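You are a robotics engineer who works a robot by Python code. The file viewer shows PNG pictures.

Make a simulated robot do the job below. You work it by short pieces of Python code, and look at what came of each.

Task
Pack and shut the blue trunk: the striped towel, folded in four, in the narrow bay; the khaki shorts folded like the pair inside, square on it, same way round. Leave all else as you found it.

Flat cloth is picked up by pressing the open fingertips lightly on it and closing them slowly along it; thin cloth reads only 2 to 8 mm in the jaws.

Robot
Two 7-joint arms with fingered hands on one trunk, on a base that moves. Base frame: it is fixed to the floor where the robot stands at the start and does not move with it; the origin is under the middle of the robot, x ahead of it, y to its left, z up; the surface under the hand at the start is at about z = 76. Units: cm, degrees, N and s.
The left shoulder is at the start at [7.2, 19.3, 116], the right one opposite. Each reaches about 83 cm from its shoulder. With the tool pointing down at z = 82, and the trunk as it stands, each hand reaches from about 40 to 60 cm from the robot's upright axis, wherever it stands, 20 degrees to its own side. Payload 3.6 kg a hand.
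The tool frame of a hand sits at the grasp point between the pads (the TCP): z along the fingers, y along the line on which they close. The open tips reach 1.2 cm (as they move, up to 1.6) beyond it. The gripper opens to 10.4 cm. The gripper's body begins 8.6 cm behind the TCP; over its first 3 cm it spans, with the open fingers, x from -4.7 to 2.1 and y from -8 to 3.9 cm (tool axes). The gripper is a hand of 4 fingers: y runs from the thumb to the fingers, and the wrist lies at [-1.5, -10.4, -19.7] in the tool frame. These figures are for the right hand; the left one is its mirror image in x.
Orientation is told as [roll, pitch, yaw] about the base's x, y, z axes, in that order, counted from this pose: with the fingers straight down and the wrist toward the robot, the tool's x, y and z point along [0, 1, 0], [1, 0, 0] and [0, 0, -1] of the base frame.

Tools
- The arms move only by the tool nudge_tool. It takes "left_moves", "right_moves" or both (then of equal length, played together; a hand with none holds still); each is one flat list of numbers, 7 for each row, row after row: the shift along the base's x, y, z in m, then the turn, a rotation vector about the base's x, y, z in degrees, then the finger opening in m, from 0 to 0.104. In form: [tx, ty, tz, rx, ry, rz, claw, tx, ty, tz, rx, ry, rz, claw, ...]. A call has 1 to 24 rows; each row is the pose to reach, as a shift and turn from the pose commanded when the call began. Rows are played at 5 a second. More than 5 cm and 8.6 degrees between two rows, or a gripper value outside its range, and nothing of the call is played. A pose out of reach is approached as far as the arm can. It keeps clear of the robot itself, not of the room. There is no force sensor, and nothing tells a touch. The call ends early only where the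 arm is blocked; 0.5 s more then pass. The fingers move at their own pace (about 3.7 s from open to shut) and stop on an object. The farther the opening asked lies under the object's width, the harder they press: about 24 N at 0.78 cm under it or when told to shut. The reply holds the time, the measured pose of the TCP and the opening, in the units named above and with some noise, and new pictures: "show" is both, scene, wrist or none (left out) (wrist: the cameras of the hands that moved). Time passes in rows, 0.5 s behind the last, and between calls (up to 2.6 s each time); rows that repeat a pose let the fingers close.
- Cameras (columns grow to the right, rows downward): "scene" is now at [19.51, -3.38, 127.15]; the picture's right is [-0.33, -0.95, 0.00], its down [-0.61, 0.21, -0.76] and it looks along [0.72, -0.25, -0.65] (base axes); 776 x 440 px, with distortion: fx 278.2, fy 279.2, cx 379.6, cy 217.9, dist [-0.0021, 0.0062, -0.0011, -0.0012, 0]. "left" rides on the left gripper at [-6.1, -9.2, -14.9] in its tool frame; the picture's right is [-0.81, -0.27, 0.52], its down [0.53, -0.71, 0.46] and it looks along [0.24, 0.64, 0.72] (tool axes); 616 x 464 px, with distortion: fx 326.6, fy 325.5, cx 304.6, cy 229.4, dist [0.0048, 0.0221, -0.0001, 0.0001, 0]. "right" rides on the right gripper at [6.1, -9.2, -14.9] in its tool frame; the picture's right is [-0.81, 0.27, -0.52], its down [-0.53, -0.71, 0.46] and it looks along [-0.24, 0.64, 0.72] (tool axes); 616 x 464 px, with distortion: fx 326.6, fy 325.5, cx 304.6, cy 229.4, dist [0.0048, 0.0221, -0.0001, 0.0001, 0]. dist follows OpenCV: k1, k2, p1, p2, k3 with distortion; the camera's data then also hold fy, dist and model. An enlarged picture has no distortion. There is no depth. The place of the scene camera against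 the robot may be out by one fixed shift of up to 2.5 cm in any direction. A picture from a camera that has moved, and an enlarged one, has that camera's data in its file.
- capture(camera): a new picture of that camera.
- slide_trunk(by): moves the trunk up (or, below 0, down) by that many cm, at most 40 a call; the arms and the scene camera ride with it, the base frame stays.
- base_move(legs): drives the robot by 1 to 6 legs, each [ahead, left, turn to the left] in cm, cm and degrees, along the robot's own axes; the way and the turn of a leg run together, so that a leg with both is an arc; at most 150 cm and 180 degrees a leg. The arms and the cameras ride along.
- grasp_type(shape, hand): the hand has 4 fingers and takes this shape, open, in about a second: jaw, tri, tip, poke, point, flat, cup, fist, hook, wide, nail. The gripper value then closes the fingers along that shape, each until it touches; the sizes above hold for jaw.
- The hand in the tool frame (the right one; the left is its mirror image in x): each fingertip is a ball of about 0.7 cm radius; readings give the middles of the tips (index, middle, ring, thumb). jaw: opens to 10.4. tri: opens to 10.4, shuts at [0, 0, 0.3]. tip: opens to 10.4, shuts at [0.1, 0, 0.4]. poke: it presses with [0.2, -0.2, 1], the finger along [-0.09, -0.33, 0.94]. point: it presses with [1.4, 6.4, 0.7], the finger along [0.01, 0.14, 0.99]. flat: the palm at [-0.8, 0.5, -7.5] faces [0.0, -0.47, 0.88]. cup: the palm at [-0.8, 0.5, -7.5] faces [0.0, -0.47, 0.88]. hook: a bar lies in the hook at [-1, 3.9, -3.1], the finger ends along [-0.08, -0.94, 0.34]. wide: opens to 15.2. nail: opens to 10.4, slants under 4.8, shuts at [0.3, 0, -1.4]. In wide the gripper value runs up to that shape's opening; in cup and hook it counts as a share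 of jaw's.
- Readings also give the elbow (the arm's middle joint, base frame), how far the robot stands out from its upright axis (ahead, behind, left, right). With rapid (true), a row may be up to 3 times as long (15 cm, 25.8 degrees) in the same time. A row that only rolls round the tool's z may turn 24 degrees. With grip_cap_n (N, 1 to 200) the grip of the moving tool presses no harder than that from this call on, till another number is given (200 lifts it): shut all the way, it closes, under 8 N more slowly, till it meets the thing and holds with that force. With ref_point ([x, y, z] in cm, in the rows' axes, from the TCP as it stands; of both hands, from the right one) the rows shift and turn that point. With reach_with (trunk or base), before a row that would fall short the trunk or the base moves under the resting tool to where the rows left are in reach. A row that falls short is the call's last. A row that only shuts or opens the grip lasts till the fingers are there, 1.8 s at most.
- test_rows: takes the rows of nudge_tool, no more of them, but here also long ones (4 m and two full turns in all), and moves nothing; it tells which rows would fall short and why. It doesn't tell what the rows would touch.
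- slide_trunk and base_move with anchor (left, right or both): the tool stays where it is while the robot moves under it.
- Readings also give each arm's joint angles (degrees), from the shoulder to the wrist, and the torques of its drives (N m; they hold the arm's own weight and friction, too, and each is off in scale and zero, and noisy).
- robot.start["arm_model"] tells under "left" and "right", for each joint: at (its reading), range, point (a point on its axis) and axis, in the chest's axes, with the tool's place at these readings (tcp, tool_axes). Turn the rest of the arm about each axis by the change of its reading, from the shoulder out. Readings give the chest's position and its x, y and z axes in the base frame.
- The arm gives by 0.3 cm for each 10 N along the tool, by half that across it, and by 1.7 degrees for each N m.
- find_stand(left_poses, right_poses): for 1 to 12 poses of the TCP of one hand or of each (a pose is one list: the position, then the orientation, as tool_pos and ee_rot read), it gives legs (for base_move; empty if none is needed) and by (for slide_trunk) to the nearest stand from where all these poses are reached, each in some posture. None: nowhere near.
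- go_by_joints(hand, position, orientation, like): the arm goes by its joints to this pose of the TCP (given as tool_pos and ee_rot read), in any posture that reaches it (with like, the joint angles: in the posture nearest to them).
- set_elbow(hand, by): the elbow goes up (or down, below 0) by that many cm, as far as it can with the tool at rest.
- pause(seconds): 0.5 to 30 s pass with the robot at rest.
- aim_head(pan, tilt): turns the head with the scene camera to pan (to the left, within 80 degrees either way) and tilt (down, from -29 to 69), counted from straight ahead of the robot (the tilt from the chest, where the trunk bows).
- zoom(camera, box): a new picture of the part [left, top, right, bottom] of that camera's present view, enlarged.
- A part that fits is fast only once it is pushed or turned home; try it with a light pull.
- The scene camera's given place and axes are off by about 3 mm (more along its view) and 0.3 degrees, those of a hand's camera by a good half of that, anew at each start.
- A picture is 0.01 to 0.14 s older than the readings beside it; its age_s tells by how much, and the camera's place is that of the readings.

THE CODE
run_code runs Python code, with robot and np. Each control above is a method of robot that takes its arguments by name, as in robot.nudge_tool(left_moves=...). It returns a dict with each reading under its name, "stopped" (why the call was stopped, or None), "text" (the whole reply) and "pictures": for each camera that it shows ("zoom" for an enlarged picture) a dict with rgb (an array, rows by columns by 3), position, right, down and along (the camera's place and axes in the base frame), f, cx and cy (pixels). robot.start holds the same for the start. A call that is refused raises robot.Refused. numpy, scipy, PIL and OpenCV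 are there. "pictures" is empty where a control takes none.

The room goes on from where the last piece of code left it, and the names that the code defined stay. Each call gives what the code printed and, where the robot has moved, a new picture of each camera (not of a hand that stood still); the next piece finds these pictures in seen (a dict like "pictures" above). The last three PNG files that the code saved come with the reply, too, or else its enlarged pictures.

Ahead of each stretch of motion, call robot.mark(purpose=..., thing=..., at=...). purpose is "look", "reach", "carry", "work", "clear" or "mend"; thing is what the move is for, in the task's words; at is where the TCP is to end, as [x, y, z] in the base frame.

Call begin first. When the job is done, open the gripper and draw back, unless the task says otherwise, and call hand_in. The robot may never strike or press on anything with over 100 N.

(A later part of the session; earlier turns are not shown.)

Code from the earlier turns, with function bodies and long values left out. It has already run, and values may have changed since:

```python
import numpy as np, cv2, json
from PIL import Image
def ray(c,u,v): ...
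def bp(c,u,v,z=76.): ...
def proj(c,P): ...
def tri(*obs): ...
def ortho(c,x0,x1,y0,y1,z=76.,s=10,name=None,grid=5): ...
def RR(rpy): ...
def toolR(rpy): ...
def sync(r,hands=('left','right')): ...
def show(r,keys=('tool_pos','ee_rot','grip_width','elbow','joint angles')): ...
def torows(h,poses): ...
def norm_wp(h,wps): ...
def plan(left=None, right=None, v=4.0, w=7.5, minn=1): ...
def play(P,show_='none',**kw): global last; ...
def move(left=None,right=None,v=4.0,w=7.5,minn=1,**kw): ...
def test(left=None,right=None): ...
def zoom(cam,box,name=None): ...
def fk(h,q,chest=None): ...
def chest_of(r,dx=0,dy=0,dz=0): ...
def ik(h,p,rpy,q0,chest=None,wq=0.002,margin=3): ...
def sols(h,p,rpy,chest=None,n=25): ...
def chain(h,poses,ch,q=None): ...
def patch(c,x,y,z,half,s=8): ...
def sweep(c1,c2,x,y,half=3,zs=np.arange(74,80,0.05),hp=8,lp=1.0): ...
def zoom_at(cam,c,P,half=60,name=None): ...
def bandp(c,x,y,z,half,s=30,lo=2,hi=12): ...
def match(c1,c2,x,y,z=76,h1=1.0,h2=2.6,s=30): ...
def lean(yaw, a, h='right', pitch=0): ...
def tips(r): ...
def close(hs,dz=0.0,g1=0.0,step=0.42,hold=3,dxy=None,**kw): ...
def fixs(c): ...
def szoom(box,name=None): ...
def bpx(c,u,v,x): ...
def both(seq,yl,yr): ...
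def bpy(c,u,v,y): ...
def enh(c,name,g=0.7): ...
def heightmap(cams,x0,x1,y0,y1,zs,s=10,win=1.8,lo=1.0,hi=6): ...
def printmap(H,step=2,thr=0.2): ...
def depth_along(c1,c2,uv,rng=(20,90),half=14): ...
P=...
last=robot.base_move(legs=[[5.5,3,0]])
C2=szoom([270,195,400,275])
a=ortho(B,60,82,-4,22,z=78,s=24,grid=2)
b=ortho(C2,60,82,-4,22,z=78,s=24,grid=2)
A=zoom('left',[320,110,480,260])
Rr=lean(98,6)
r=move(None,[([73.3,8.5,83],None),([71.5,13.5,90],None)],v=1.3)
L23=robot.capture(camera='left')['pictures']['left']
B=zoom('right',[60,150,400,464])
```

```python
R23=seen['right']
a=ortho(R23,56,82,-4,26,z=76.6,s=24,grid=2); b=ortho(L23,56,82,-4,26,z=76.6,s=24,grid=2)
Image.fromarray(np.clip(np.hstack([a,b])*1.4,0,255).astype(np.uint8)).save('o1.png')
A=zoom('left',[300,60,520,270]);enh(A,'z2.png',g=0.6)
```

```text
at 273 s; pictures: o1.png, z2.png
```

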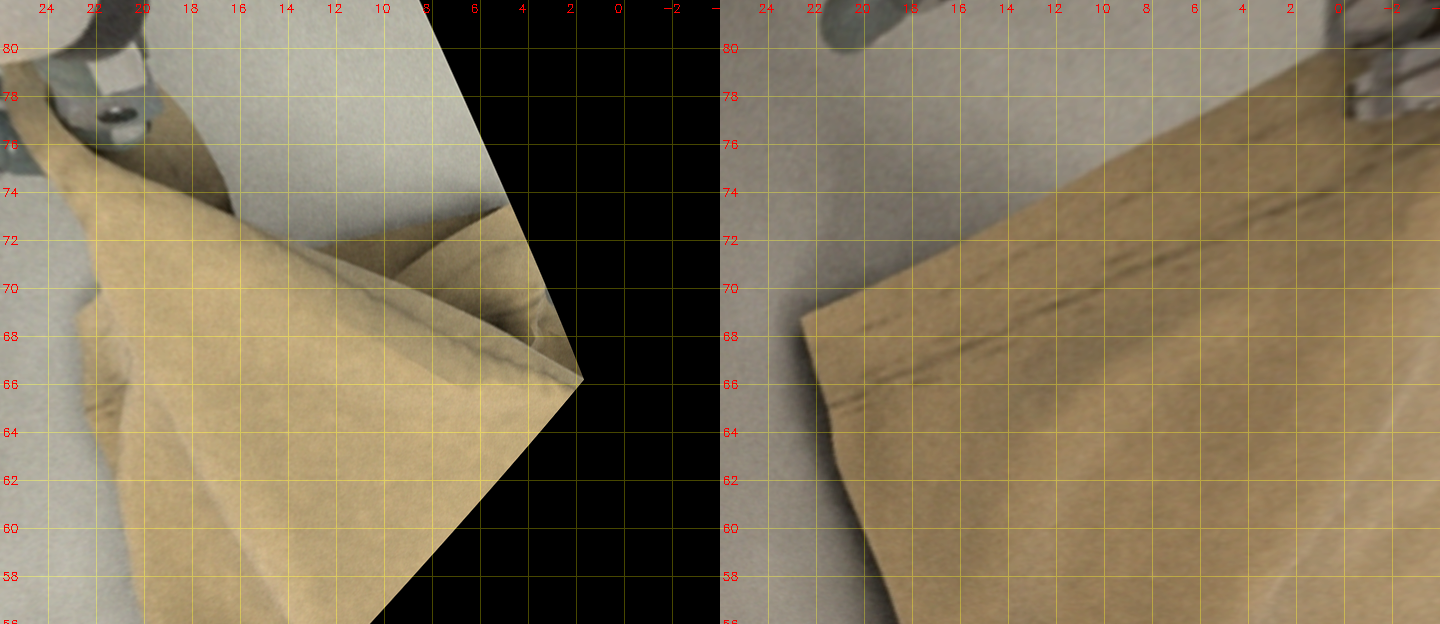

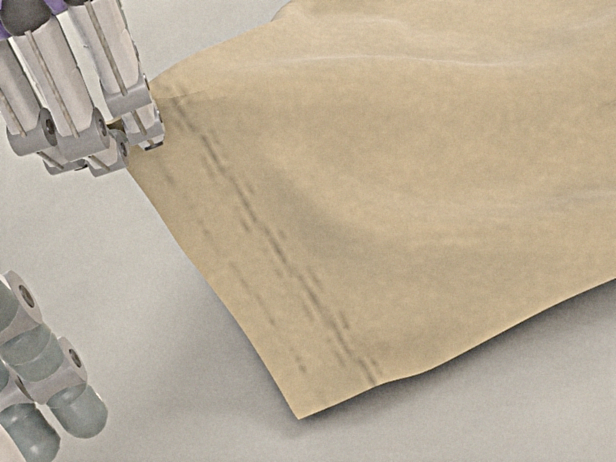

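```python
robot.mark(purpose='work',thing='khaki shorts',at=[71.2,4.8,78.8])
Rr=lean(102,3)
r=move(None,[([71.2,8,85],Rr),([71.2,4.8,79.2],Rr)],v=1.4)
Rm=robot.capture(camera='right')['pictures']['right']; enh(Rm,'z2.png',g=0.7)
P=plan(None,[([71.2,4.6,79.0],Rr,6.6)],minn=9)
for p in P['right']: p[2]=6.6
r=play(P);show(r)
B=zoom('right',[150,170,430,420]);enh(B,'z1.png',g=0.6)
```

```text
t 275.8 stopped: None
  left [69.47, 33.11, 93.98] [0.1, 0.0, -64.8] 4.96 [37.6, 45.8, 115.2] [114.4, 67.8, -88.7, 78.4, 120.9, -66.7, -61.4]
  right [71.25, 4.78, 79.17] [-2.8, 0.2, 102.2] 1.26 [52.0, -23.1, 105.2] [97.4, 9.9, -84.4, 54.2, 105.8, -60.3, -70.7]
  base [15.8, -1.09, -0.1] chest [21.11, -1.15, 117.15] trunk [-39.6, 14.0] out [64.0, 26.0, 56.0, 29.0]
t 278.7 stopped: None
  left [69.47, 33.11, 93.97] [0.1, 0.0, -64.8] 4.96 [37.6, 45.8, 115.2] [114.4, 67.7, -88.7, 78.4, 120.9, -66.7, -61.4]
  right [71.24, 4.57, 78.98] [-2.8, 0.2, 102.2] 6.69 [51.9, -23.2, 105.1] [97.2, 10.1, -84.3, 54.2, 105.7, -60.2, -70.9]
  base [15.8, -1.09, -0.1] chest [21.1, -1.14, 117.15] trunk [-39.6, 14.0] out [64.0, 26.0, 56.0, 29.0]
at 279 s; pictures: scene, right, z2.png, z1.png
```

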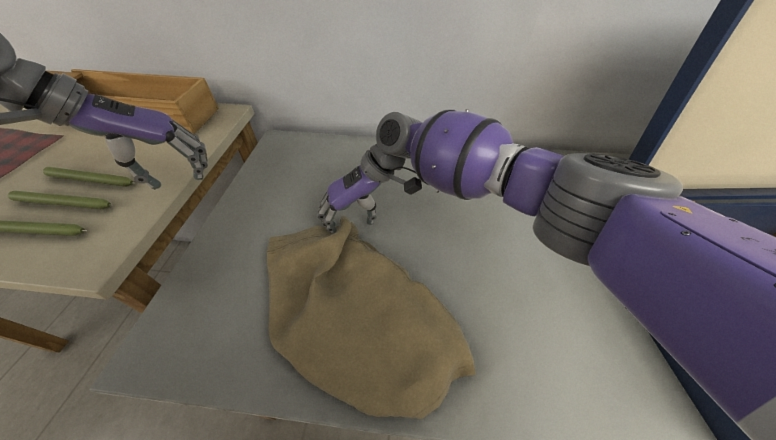

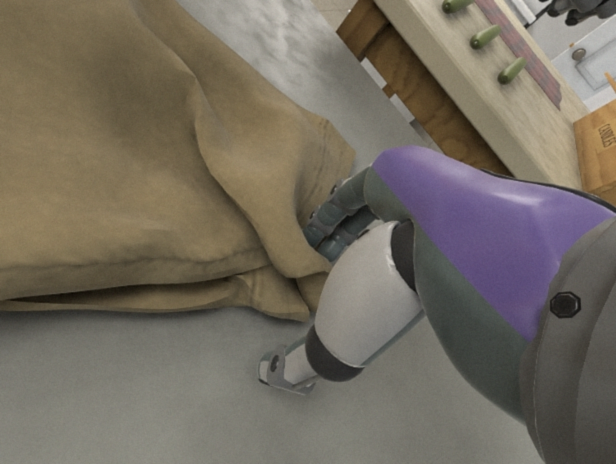

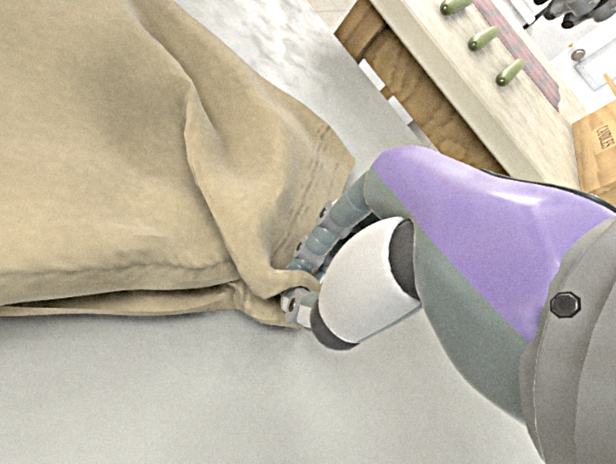

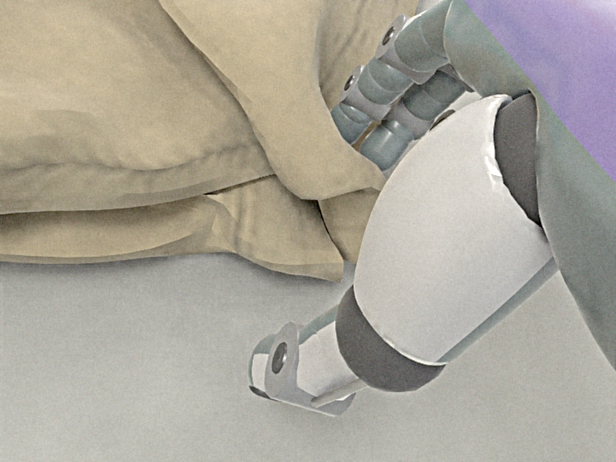

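```python
Rr=lean(100,3,pitch=-7)
r=move(None,[([71.0,5.8,78.8],Rr,5.4),([71.0,5.8,77.4],Rr,5.4)],v=[0.5,0.6]);tips(r)
B=zoom('right',[180,190,400,400]);enh(B,'z1.png',g=0.6)
```

```text
t 280.2 stopped: None
  left [69.45, 33.11, 94.0] [0.1, 0.0, -64.8] 4.96 [37.6, 45.8, 115.2] [114.4, 67.7, -88.7, 78.4, 120.9, -66.7, -61.4]
  right [71.05, 5.86, 77.59] [-3.0, -6.9, 100.4] 5.32 [51.0, -23.0, 102.89] [92.5, 9.8, -79.6, 51.3, 108.8, -58.0, -76.6]
  base [15.8, -1.09, -0.1] chest [21.07, -1.15, 117.16] trunk [-39.6, 14.0] out [63.0, 26.0, 56.0, 29.0]
left [[-0.65, 2.99, 0.38], [1.11, 3.18, 0.33], [2.81, 3.19, -0.02], [-0.02, -3.3, 0.26]] [11.61, 0.38, 6.85, -0.14, 0.55, 0.38, -0.04]
right [[0.59, 3.41, 0.51], [-1.08, 3.37, 0.46], [-2.78, 3.41, -0.02], [0.09, -3.51, 0.32]] [15.05, -1.59, 3.93, 1.15, 0.46, 0.2, 0.17]
at 280 s; pictures: scene, right, z1.png
```

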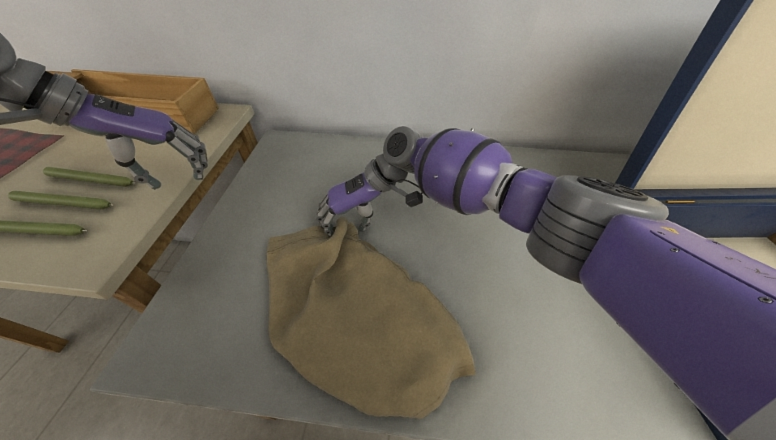

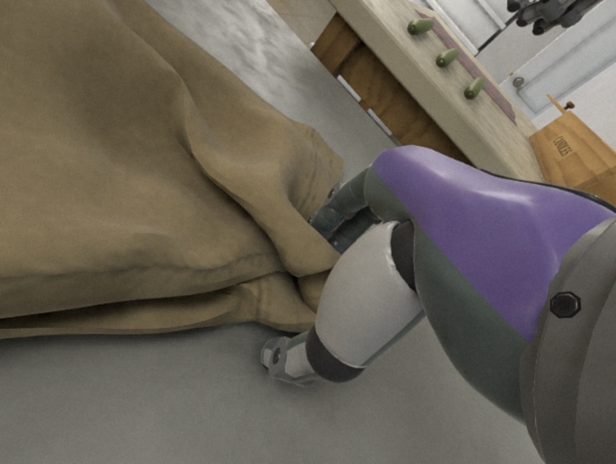

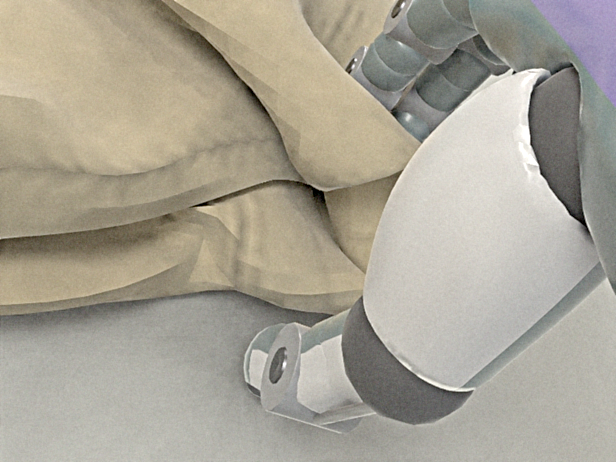

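```python
r=close(['right'],dz=0.05,hold=4,grip_cap_n=12)
r=move(None,[([71.5,6.5,81],None),([72,8,87],lean(98,3))],v=1.2);tips(r)
B=zoom('right',[150,190,430,420]);enh(B,'z1.png',g=0.6)
A=zoom('left',[260,60,500,290]);enh(A,'z2.png',g=0.6)
C=szoom([260,170,420,290]);enh(C,'z3.png',g=0.6)
```

```text
t 284.1 stopped: None
  left [69.46, 33.11, 93.98] [0.1, 0.0, -64.8] 4.96 [37.6, 45.8, 115.2] [114.4, 67.7, -88.7, 78.4, 120.9, -66.7, -61.4]
  right [71.03, 5.84, 77.46] [-3.0, -6.9, 100.3] 1.46 [51.0, -23.0, 102.89] [92.4, 9.8, -79.7, 51.2, 108.8, -57.9, -76.7]
  base [15.8, -1.09, -0.1] chest [21.09, -1.14, 117.15] trunk [-39.6, 14.0] out [63.0, 26.0, 56.0, 29.0]
left [[-0.65, 2.99, 0.38], [1.11, 3.18, 0.33], [2.81, 3.19, -0.02], [-0.02, -3.3, 0.26]] [12.14, 0.83, 7.1, -0.73, 0.54, 0.38, -0.01]
right [[0.58, 1.26, 0.26], [-1.11, 1.39, 0.35], [-2.86, 1.1, 0.04], [0.14, -0.56, 0.08]] [15.97, -0.48, 4.54, 1.0, 0.49, 0.11, 0.07]
t 286.6 stopped: None
  left [69.47, 33.11, 93.97] [0.1, 0.0, -64.8] 4.96 [37.61, 45.8, 115.3] [114.2, 67.7, -88.8, 78.3, 120.9, -66.6, -61.5]
  right [71.98, 7.98, 86.96] [-3.1, 0.1, 97.9] 1.46 [53.2, -22.4, 109.1] [104.7, 8.7, -83.5, 59.2, 104.3, -61.5, -57.2]
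  base [15.79, -1.09, -0.1] chest [21.08, -1.15, 117.25] trunk [-39.6, 14.0] out [63.0, 26.0, 56.0, 28.0]
left [[-0.65, 2.99, 0.38], [1.11, 3.18, 0.33], [2.81, 3.19, -0.02], [-0.02, -3.3, 0.26]] [12.19, 0.72, 6.88, -0.36, 0.59, 0.35, -0.02]
right [[0.76, 1.27, 0.27], [-1.04, 1.3, 0.3], [-2.81, 1.02, -0.01], [0.07, -0.59, 0.02]] [17.68, -0.34, 6.48, 0.71, 0.7, 0.59, 0.14]
at 287 s; pictures: scene, right, z1.png, z2.png, z3.png
```

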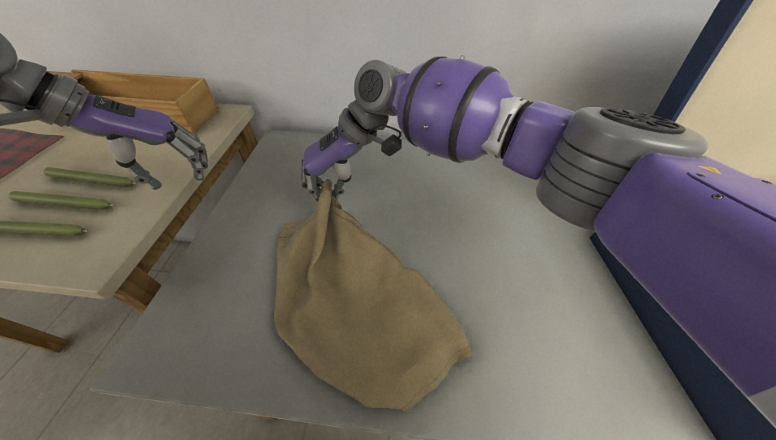

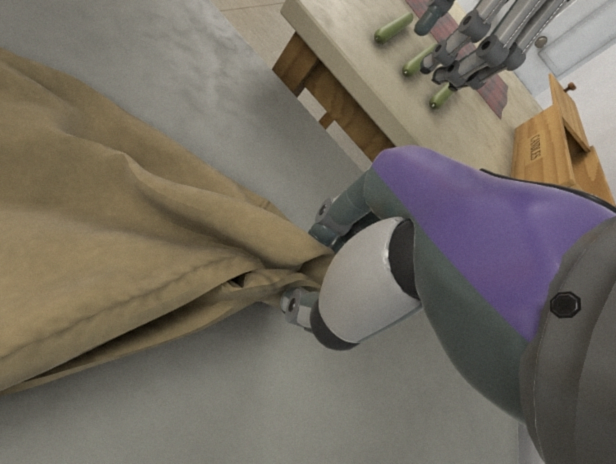

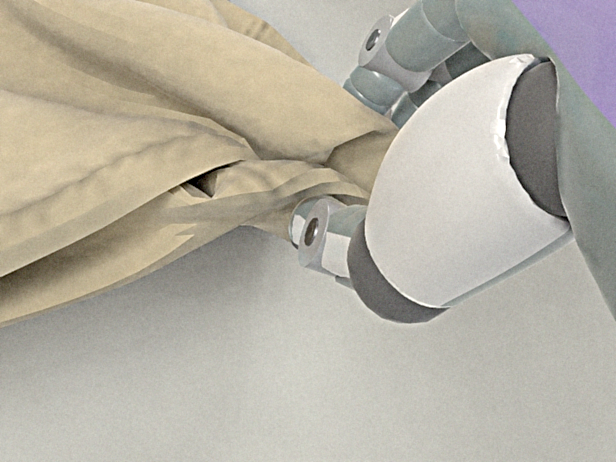

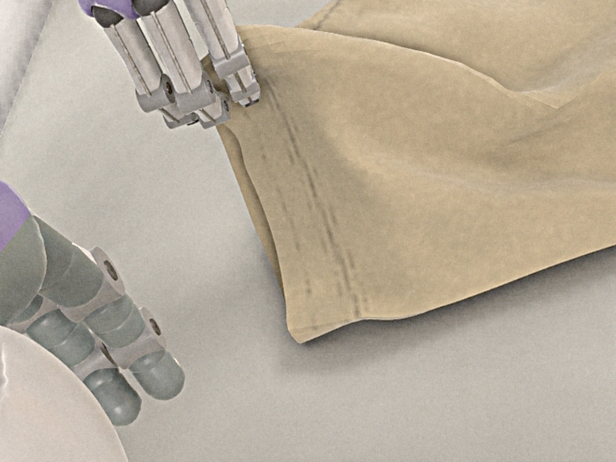

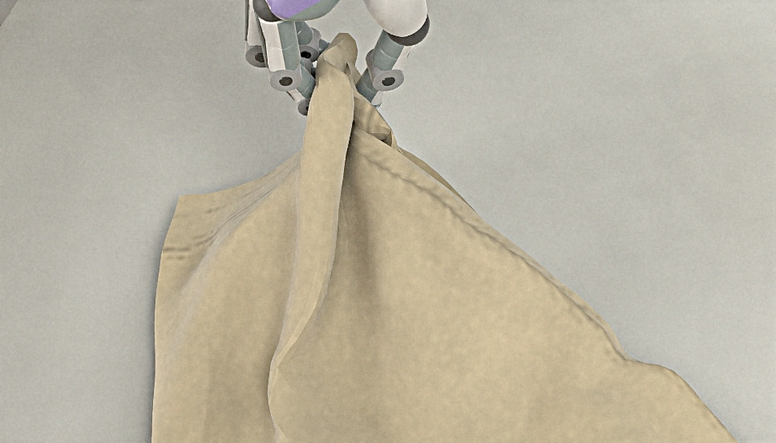

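```python
Lw=[([72,33,93],[0,-15,-80],5)];Rw=[([70,11,102],lean(98,3))]
t=test(Lw,Rw)
if 'every row' in t['text']:
    r=move(Lw,Rw,v=2);tips(r)
    A=zoom('left',[220,0,520,300]);enh(A,'z2.png',g=0.6)
    C=szoom([240,90,440,300]);enh(C,'z3.png',g=0.6)
```

```text
every row is in reach
left fingertips at the last pose, as now bent (base frame): [[72.0, 29.9, 93.4], [73.7, 30.1, 93.4], [75.3, 30.5, 93.8], [71.5, 36.1, 91.8]]
right fingertips at the last pose, as now bent (base frame): [[69.2, 12.2, 101.6], [70.9, 12.4, 101.7], [72.6, 12.4, 102.1], [70.0, 10.4, 102.0]]
t 288.8 stopped: None
  left [72.04, 33.03, 92.98] [0.0, -14.8, -79.9] 4.96 [42.7, 42.1, 112.4] [106.3, 55.5, -81.5, 49.2, 137.9, -83.6, -92.2]
  right [70.05, 11.06, 102.03] [-3.1, 0.1, 97.9] 0.98 [54.1, -21.5, 117.2] [119.3, 7.0, -79.8, 64.7, 108.8, -69.9, -44.0]
  base [15.79, -1.09, -0.1] chest [21.09, -1.13, 117.22] trunk [-39.6, 14.0] out [61.0, 26.0, 57.0, 27.0]
left [[-0.65, 2.99, 0.38], [1.11, 3.18, 0.33], [2.81, 3.19, -0.02], [-0.02, -3.3, 0.26]] [13.84, 1.75, 5.81, -0.56, 0.99, -0.1, -0.09]
right [[0.63, 1.15, 0.41], [-1.11, 1.2, 0.31], [-2.79, 0.82, -0.01], [0.07, -0.6, 0.14]] [18.21, 0.48, 6.97, -0.12, 0.7, 0.6, 0.21]
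at 289 s; pictures: scene, right, left, z2.png, z3.png
```

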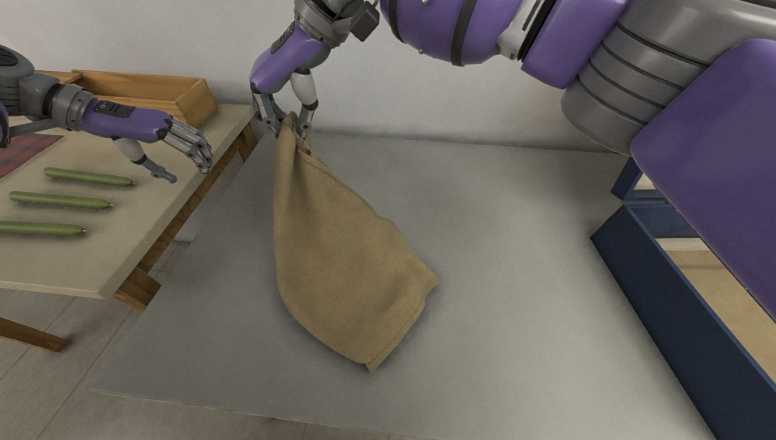

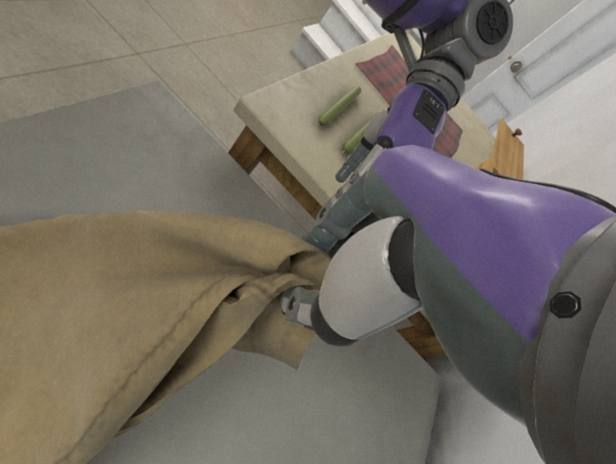

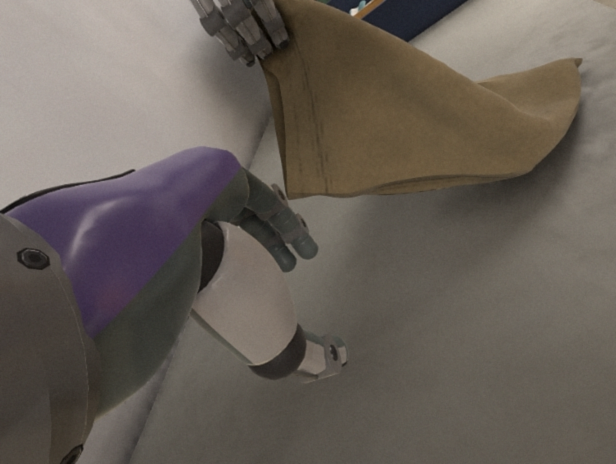

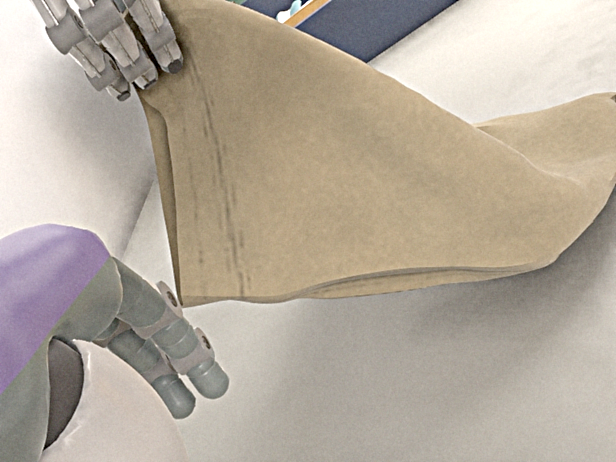

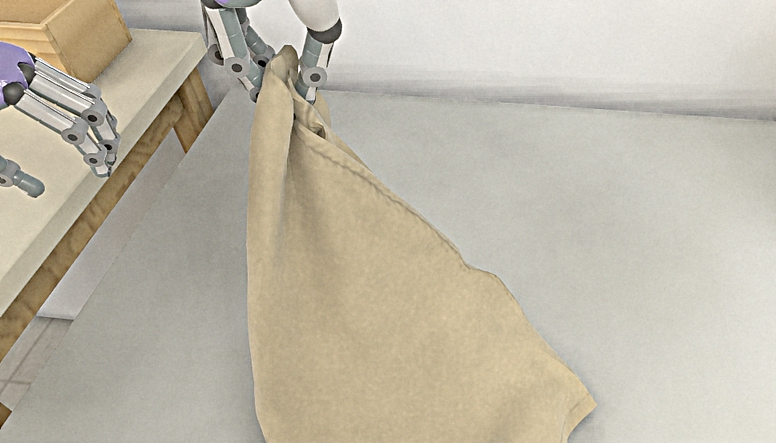

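```python
robot.mark(purpose='reach',thing='khaki shorts',at=[68,13,77.6])
Rr=lean(100,2,pitch=-10)
r=move([([71,30,92],[0,-12,-80],5.4),([68,22,88],[0,-10,-80],5.4),([68,17,85],[0,-8,-80],5.4)],[([70,10,93.5],None),([70,-0.5,82.5],Rr),([70,-3,80],Rr)],v=[2,1.8,1.5]);tips(r)
L24=seen['left']
A=zoom('left',[230,130,530,400]);enh(A,'z2.png',g=0.6)
C=szoom([280,190,440,290]);enh(C,'z3.png',g=0.6)
a=ortho(A,56,80,-4,22,z=77,s=24,grid=2);b=ortho(C,56,80,-4,22,z=77,s=24,grid=2)
Image.fromarray(np.clip(np.hstack([a,b])*1.3,0,255).astype(np.uint8)).save('o1.png')
```

```text
t 293.2 stopped: None
  left [68.0, 17.03, 84.94] [0.0, -7.8, -80.0] 5.26 [42.1, 42.3, 110.8] [102.4, 56.0, -90.9, 86.3, 124.7, -50.7, -69.0]
  right [70.0, -3.04, 79.94] [-1.7, -9.8, 100.5] 0.92 [49.3, -31.2, 103.6] [91.7, 25.1, -77.0, 63.4, 114.0, -62.6, -79.4]
  base [15.8, -1.09, -0.1] chest [21.08, -1.15, 117.29] trunk [-39.6, 14.0] out [63.0, 26.0, 50.0, 37.0]
left [[-0.64, 3.44, 0.36], [1.1, 3.47, 0.43], [2.8, 3.34, -0.01], [-0.01, -3.46, 0.37]] [13.36, 2.45, 6.5, 0.63, 0.52, 0.3, 0.0]
right [[0.68, 1.27, 0.42], [-1.11, 1.2, 0.31], [-2.79, 0.82, -0.01], [0.07, -0.6, 0.14]] [16.05, 1.12, 5.82, 0.86, 0.61, 0.04, 0.18]
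at 293 s; pictures: scene, right, left, z2.png, z3.png, o1.png
```

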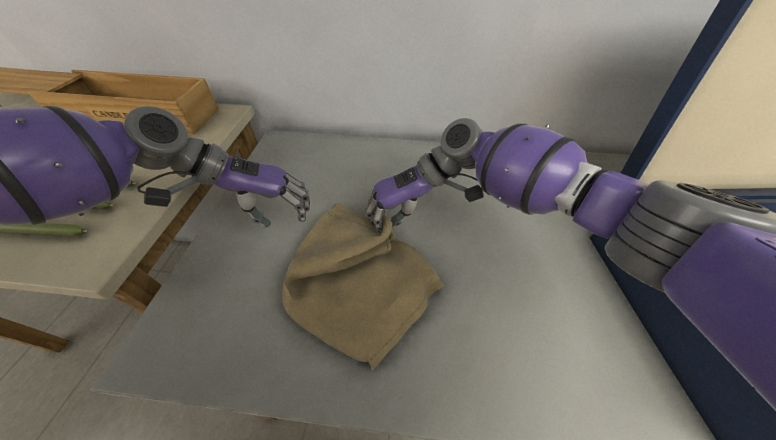

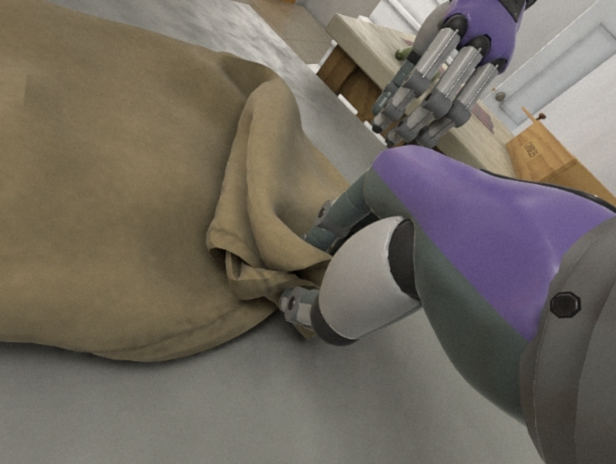

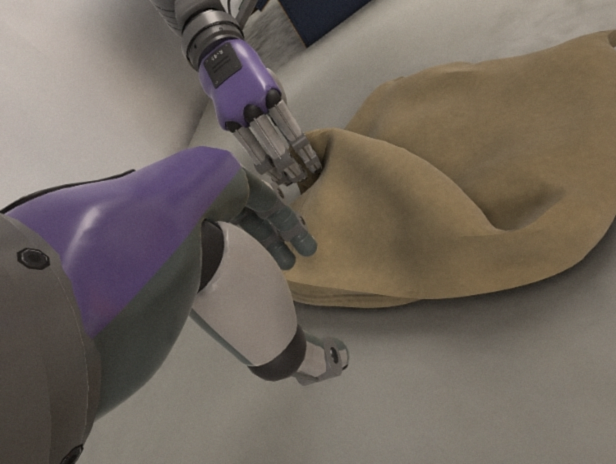

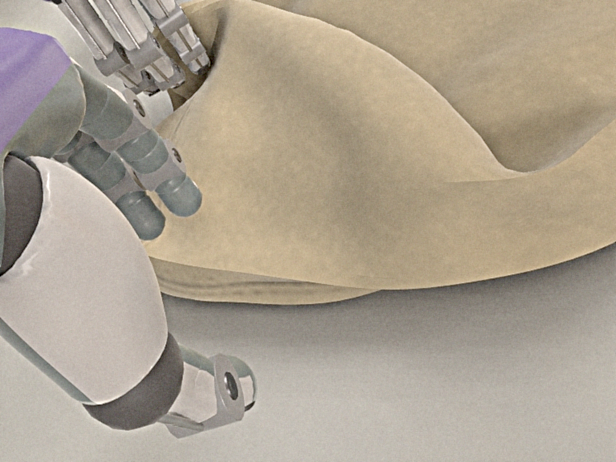

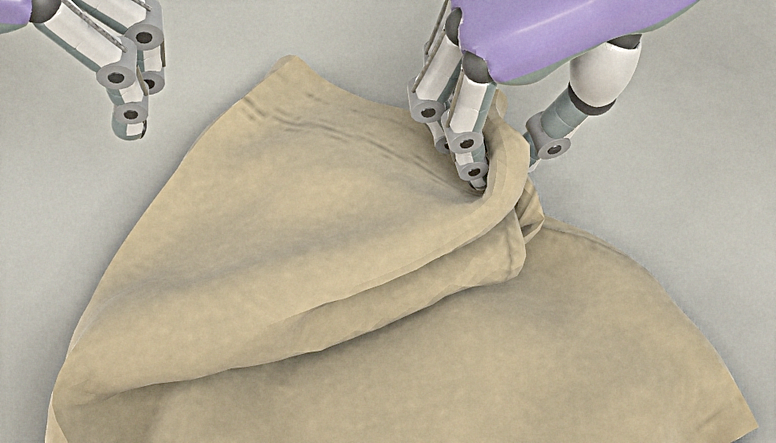

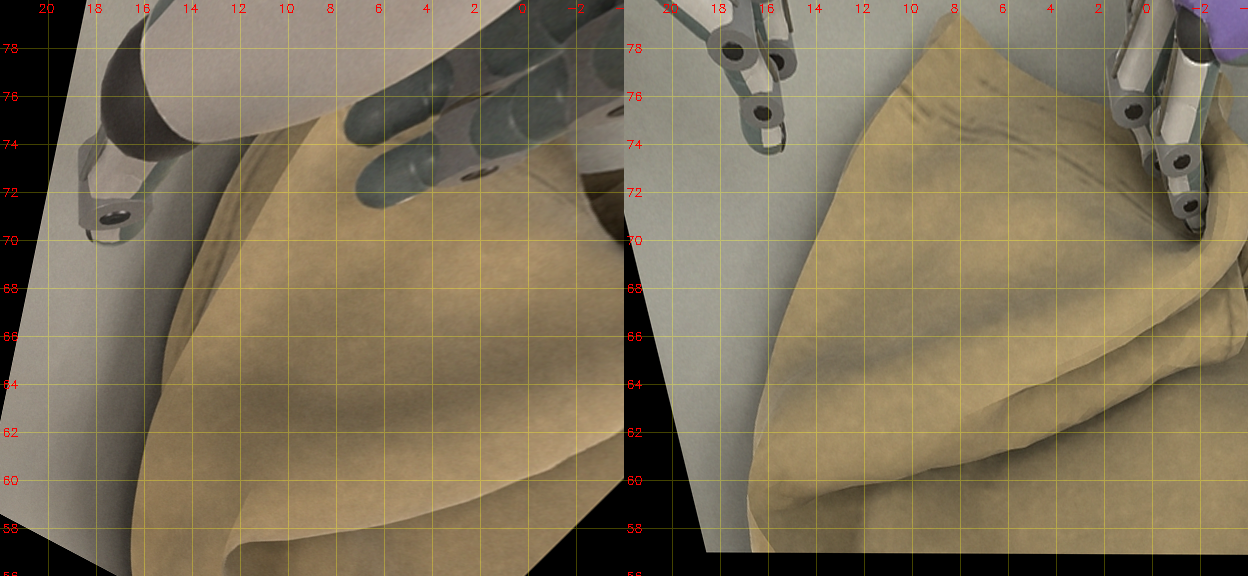

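```python
last=robot.base_move(legs=[[5,-1,0]]); sync(last); show(last)
A=zoom('left',[230,130,530,400]);enh(A,'z2.png',g=0.6)
C=szoom([280,190,440,290]);enh(C,'z3.png',g=0.6)
a=ortho(A,60,84,-6,20,z=77.5,s=24,grid=2);b=ortho(C,60,84,-6,20,z=77.5,s=24,grid=2)
Image.fromarray(np.clip(np.hstack([a,b])*1.3,0,255).astype(np.uint8)).save('o1.png')
```

```text
t 294.6 stopped: None
  left [72.91, 16.02, 85.01] [0.0, -7.9, -80.0] 5.26 [47.0, 41.2, 110.8] [102.4, 56.0, -90.8, 86.3, 124.7, -50.7, -69.1]
  right [74.91, -3.99, 80.04] [-2.0, -9.8, 100.5] 0.92 [54.2, -32.2, 103.6] [91.7, 25.1, -77.0, 63.6, 113.9, -62.4, -79.3]
  base [20.61, -1.9, 0.0] chest [25.93, -2.16, 117.29] trunk [-39.7, 13.9] out [63.0, 26.0, 50.0, 37.0]
at 295 s; pictures: scene, right, left, z2.png, z3.png, o1.png
```

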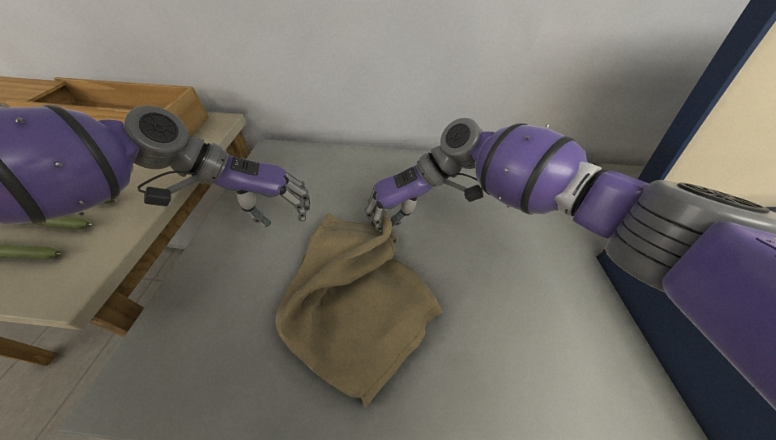

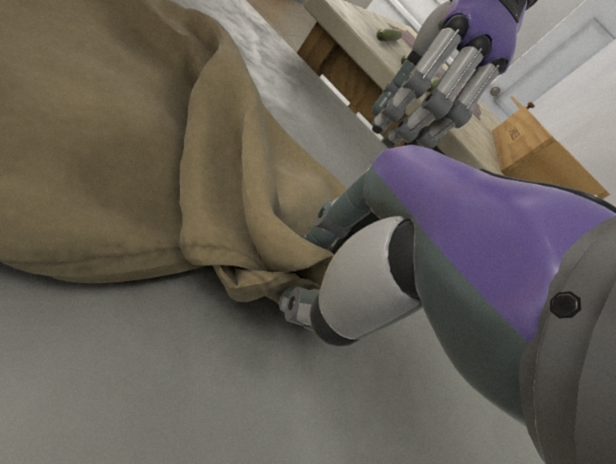

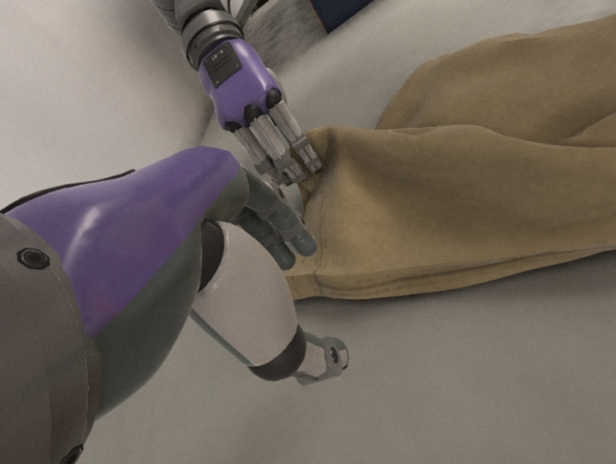

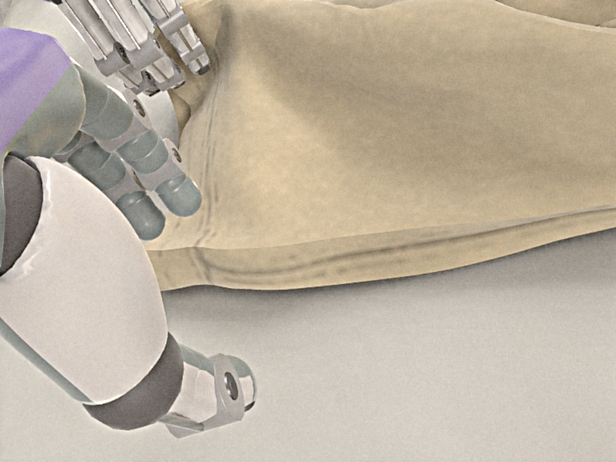

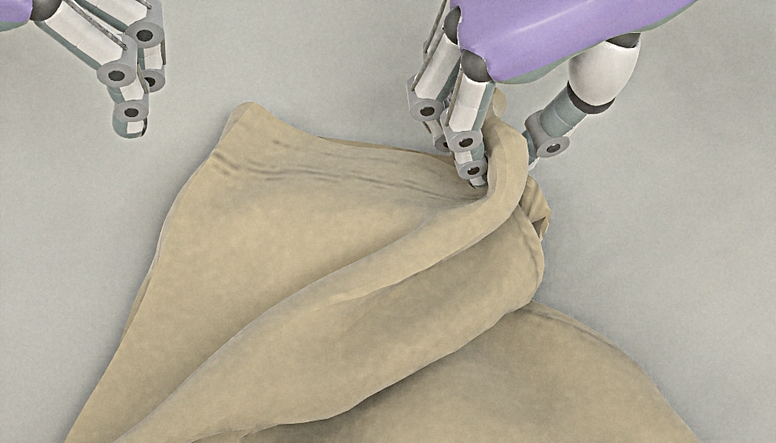

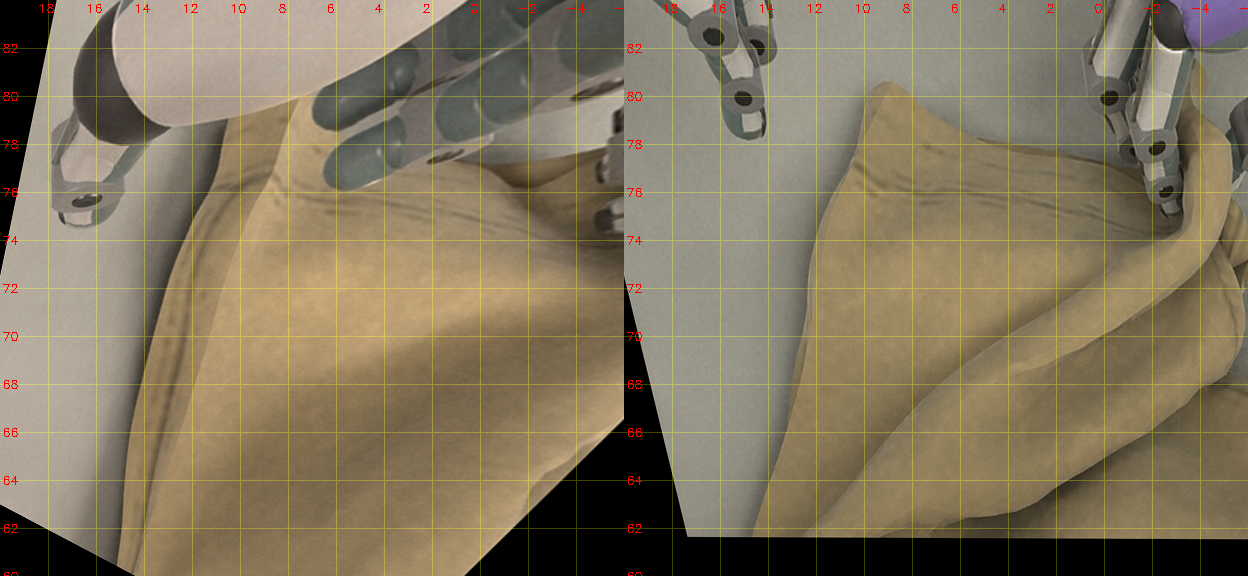

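```python
RL=lean(-100,2,h='left',pitch=-8)
Lw=[([75.4,10.2,82],RL,4.9),([75.4,9.8,77.4],RL,4.9)];Rw=[([74.9,-3.6,79.7],None),([74.9,-3.3,79.4],None)]
t=test(Lw,Rw)
if 'every row' in t['text']:
    r=move(Lw,Rw,v=[2,0.9]);tips(r)
    A=zoom('left',[230,180,450,400]);enh(A,'z2.png',g=0.6)
```

```text
every row is in reach
left fingertips at the last pose, as now bent (base frame): [[74.3, 6.5, 77.4], [75.9, 6.2, 77.5], [77.6, 6.0, 77.9], [76.1, 13.2, 76.6]]
right fingertips at the last pose, as now bent (base frame): [[74.0, -2.2, 79.2], [75.8, -1.9, 79.3], [77.5, -2.0, 79.6], [74.9, -3.9, 79.2]]
t 297.1 stopped: None
  left [75.5, 9.79, 77.69] [2.1, -8.1, -100.0] 4.87 [53.2, 32.2, 105.8] [95.7, 34.4, -88.6, 59.3, 128.0, -63.1, -94.0]
  right [74.92, -3.33, 79.39] [-2.0, -9.7, 100.5] 0.92 [54.3, -31.6, 103.3] [91.2, 23.8, -77.0, 62.3, 113.4, -62.0, -79.7]
  base [20.63, -1.91, 0.0] chest [25.94, -2.19, 117.3] trunk [-39.7, 13.9] out [63.0, 26.0, 41.0, 37.0]
left [[-0.56, 3.06, 0.34], [1.07, 3.09, 0.35], [2.79, 3.3, 0.02], [-0.07, -3.19, 0.23]] [13.15, 1.19, 3.76, 0.74, 0.08, 0.14, -0.21]
right [[0.68, 1.27, 0.42], [-1.17, 1.27, 0.32], [-2.79, 0.82, -0.01], [0.07, -0.6, 0.14]] [15.86, 0.09, 6.0, 1.16, 0.86, 0.11, 0.11]
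at 297 s; pictures: scene, right, left, z2.png
```

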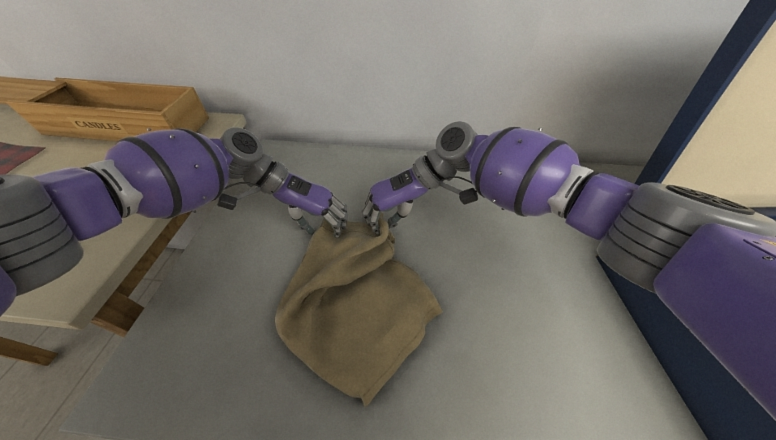

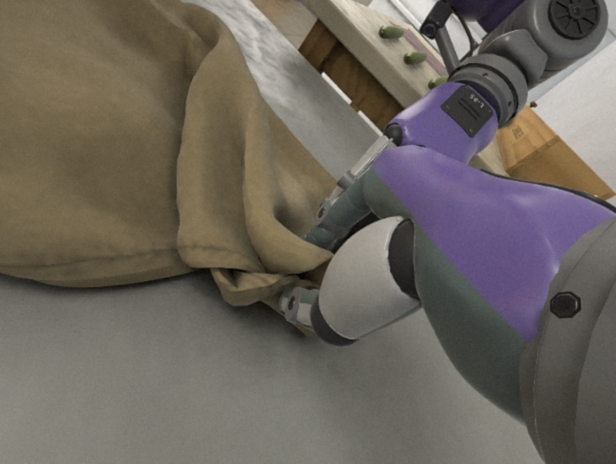

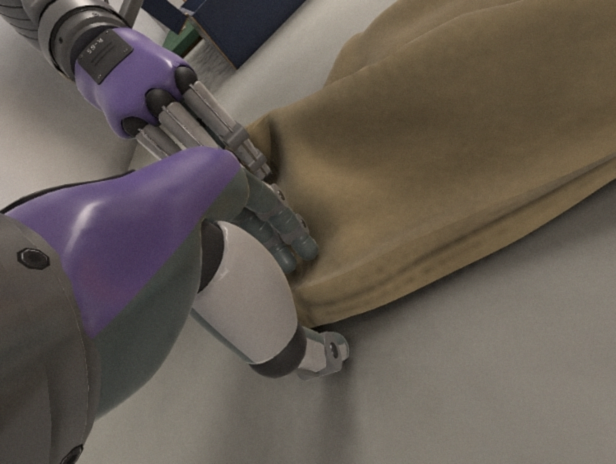

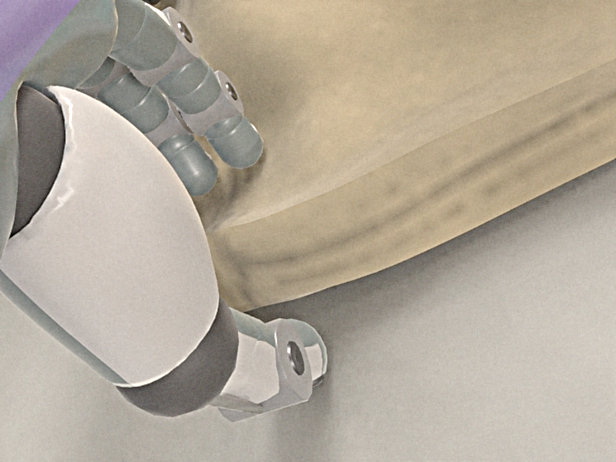

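```python
r=close(['left'],dz=0.1,dxy={'left':[-0.35,-1.9]},hold=4,grip_cap_n=12)
robot.mark(purpose='carry',thing='khaki shorts',at=[72,2,90])
r=move([([74,8.2,84],None),([72,8.2,92],lean(-95,6,'left',-8))],[([73.9,-3.3,84.5],None),([72,-3.4,92],lean(95,6,'right',-8))],v=[1.3,2]);tips(r)
C=szoom([240,110,480,330]);enh(C,'z3.png',g=0.6)
```

```text
t 300.8 stopped: None
  left [75.14, 7.9, 77.67] [2.1, -8.3, -100.4] 1.01 [53.4, 31.7, 105.6] [95.5, 33.4, -88.4, 61.2, 126.8, -61.5, -91.9]
  right [74.94, -3.31, 79.39] [-1.9, -9.8, 100.5] 0.92 [54.3, -31.6, 103.3] [91.2, 23.8, -77.0, 62.3, 113.4, -61.9, -79.6]
  base [20.63, -1.91, 0.0] chest [25.97, -2.17, 117.3] trunk [-39.7, 13.9] out [63.0, 26.0, 40.0, 36.0]
left [[-0.57, 0.9, 0.25], [1.06, 1.06, 0.35], [2.76, 0.87, 0.08], [-0.05, -0.75, 0.14]] [13.45, 0.98, 4.3, 0.71, 0.25, 0.09, -0.01]
right [[0.68, 1.27, 0.42], [-1.17, 1.27, 0.32], [-2.79, 0.82, -0.01], [0.07, -0.6, 0.14]] [16.15, 0.23, 5.86, 1.48, 0.84, 0.1, 0.17]
t 303.5 stopped: None
  left [72.04, 8.15, 92.0] [5.8, -7.8, -95.8] 0.9 [50.2, 38.9, 113.1] [110.6, 49.7, -89.5, 93.0, 122.1, -55.9, -67.1]
  right [72.1, -3.42, 91.94] [-5.9, -8.0, 95.9] 0.92 [53.4, -37.9, 109.1] [101.8, 36.6, -77.0, 92.0, 106.4, -57.7, -52.3]
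  base [20.63, -1.91, 0.0] chest [26.04, -2.18, 117.2] trunk [-39.7, 13.9] out [58.0, 26.0, 48.0, 43.0]
left [[-0.56, 1.02, 0.32], [1.02, 0.98, 0.43], [2.75, 0.68, 0.08], [-0.07, -0.58, 0.11]] [14.82, 1.47, 7.39, 0.2, 0.63, 0.36, 0.05]
right [[0.68, 1.27, 0.42], [-1.17, 1.27, 0.32], [-2.79, 0.82, -0.01], [0.07, -0.6, 0.14]] [14.99, 1.4, 7.59, 1.29, 0.61, 0.6, 0.26]
at 304 s; pictures: scene, right, left, z3.png
```

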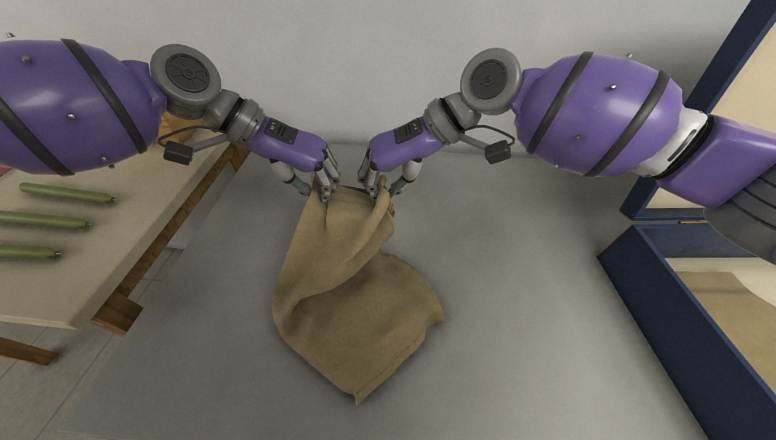

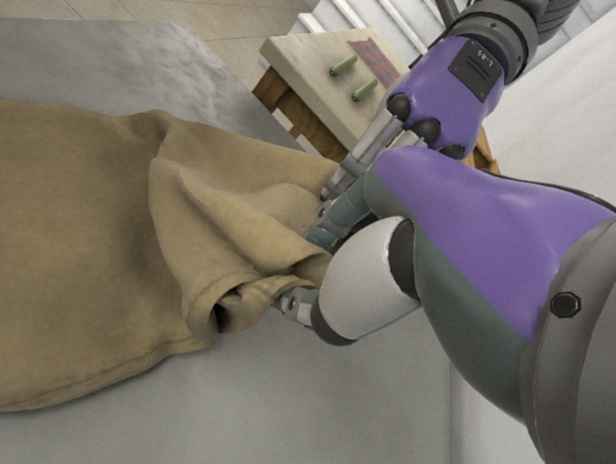

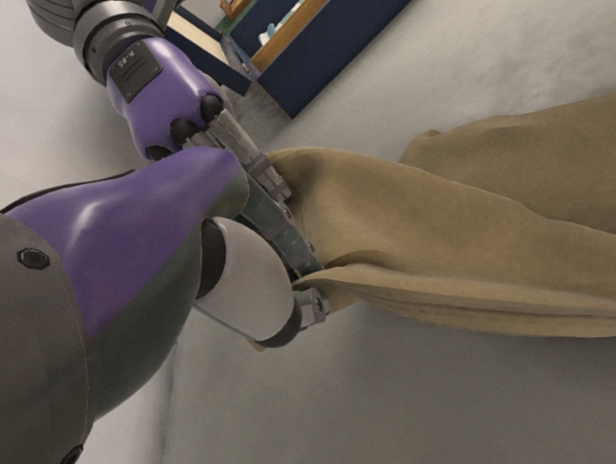

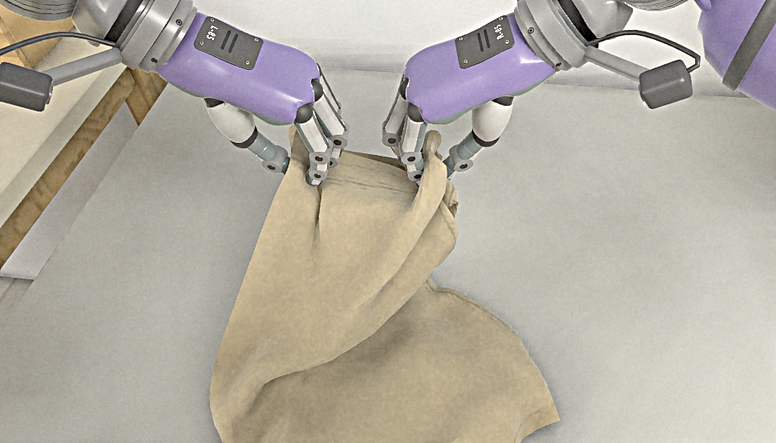

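```python
Lw=[([73,8.3,106],lean(-90,30,'left',-8)),([75,8.4,126],lean(-90,62,'left',-8))];Rw=[([73,-3.4,106],lean(90,30,'right',-8)),([75,-3.4,126],lean(90,62,'right',-8))]
t=test(Lw,Rw)
if 'every row' in t['text']:
    r=move(Lw,Rw,v=2.2);tips(r)
    last=robot.aim_head(pan=0,tilt=36)
    r=robot.pause(seconds=0.5)
    C=szoom([250,0,500,350]);enh(C,'z3.png',g=0.7)
```

```text
every row is in reach
left fingertips at the last pose, as now bent (base frame): [[74.9, 7.4, 125.5], [75.7, 7.4, 126.9], [76.4, 7.7, 128.4], [75.2, 9.0, 125.8]]
right fingertips at the last pose, as now bent (base frame): [[74.9, -2.2, 125.2], [75.7, -2.1, 126.9], [76.3, -2.6, 128.5], [75.2, -4.0, 125.8]]
t 307.4 stopped: None
  left [75.03, 8.34, 126.01] [62.2, -3.6, -97.2] 0.9 [44.6, 42.6, 123.2] [138.8, 60.1, -76.2, 113.8, 97.9, -44.7, -54.3]
  right [75.07, -3.43, 126.01] [-62.3, -3.6, 97.1] 0.92 [51.4, -40.9, 122.8] [130.9, 43.0, -66.5, 113.3, 78.1, -52.2, -36.3]
  base [20.63, -1.91, 0.0] chest [26.02, -2.18, 117.28] trunk [-39.7, 13.9] out [57.0, 26.0, 52.0, 46.0]
left [[-0.56, 1.02, 0.32], [1.02, 0.98, 0.43], [2.71, 0.53, 0.09], [-0.07, -0.58, 0.11]] [10.84, -2.17, 7.17, -2.85, -0.32, 1.31, 0.03]
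right [[0.68, 1.27, 0.42], [-1.17, 1.27, 0.32], [-2.79, 0.82, -0.01], [0.07, -0.6, 0.14]] [12.63, -0.39, 6.86, -2.86, -0.4, 1.02, 0.15]
at 309 s; pictures: scene, right, left, z3.png
```

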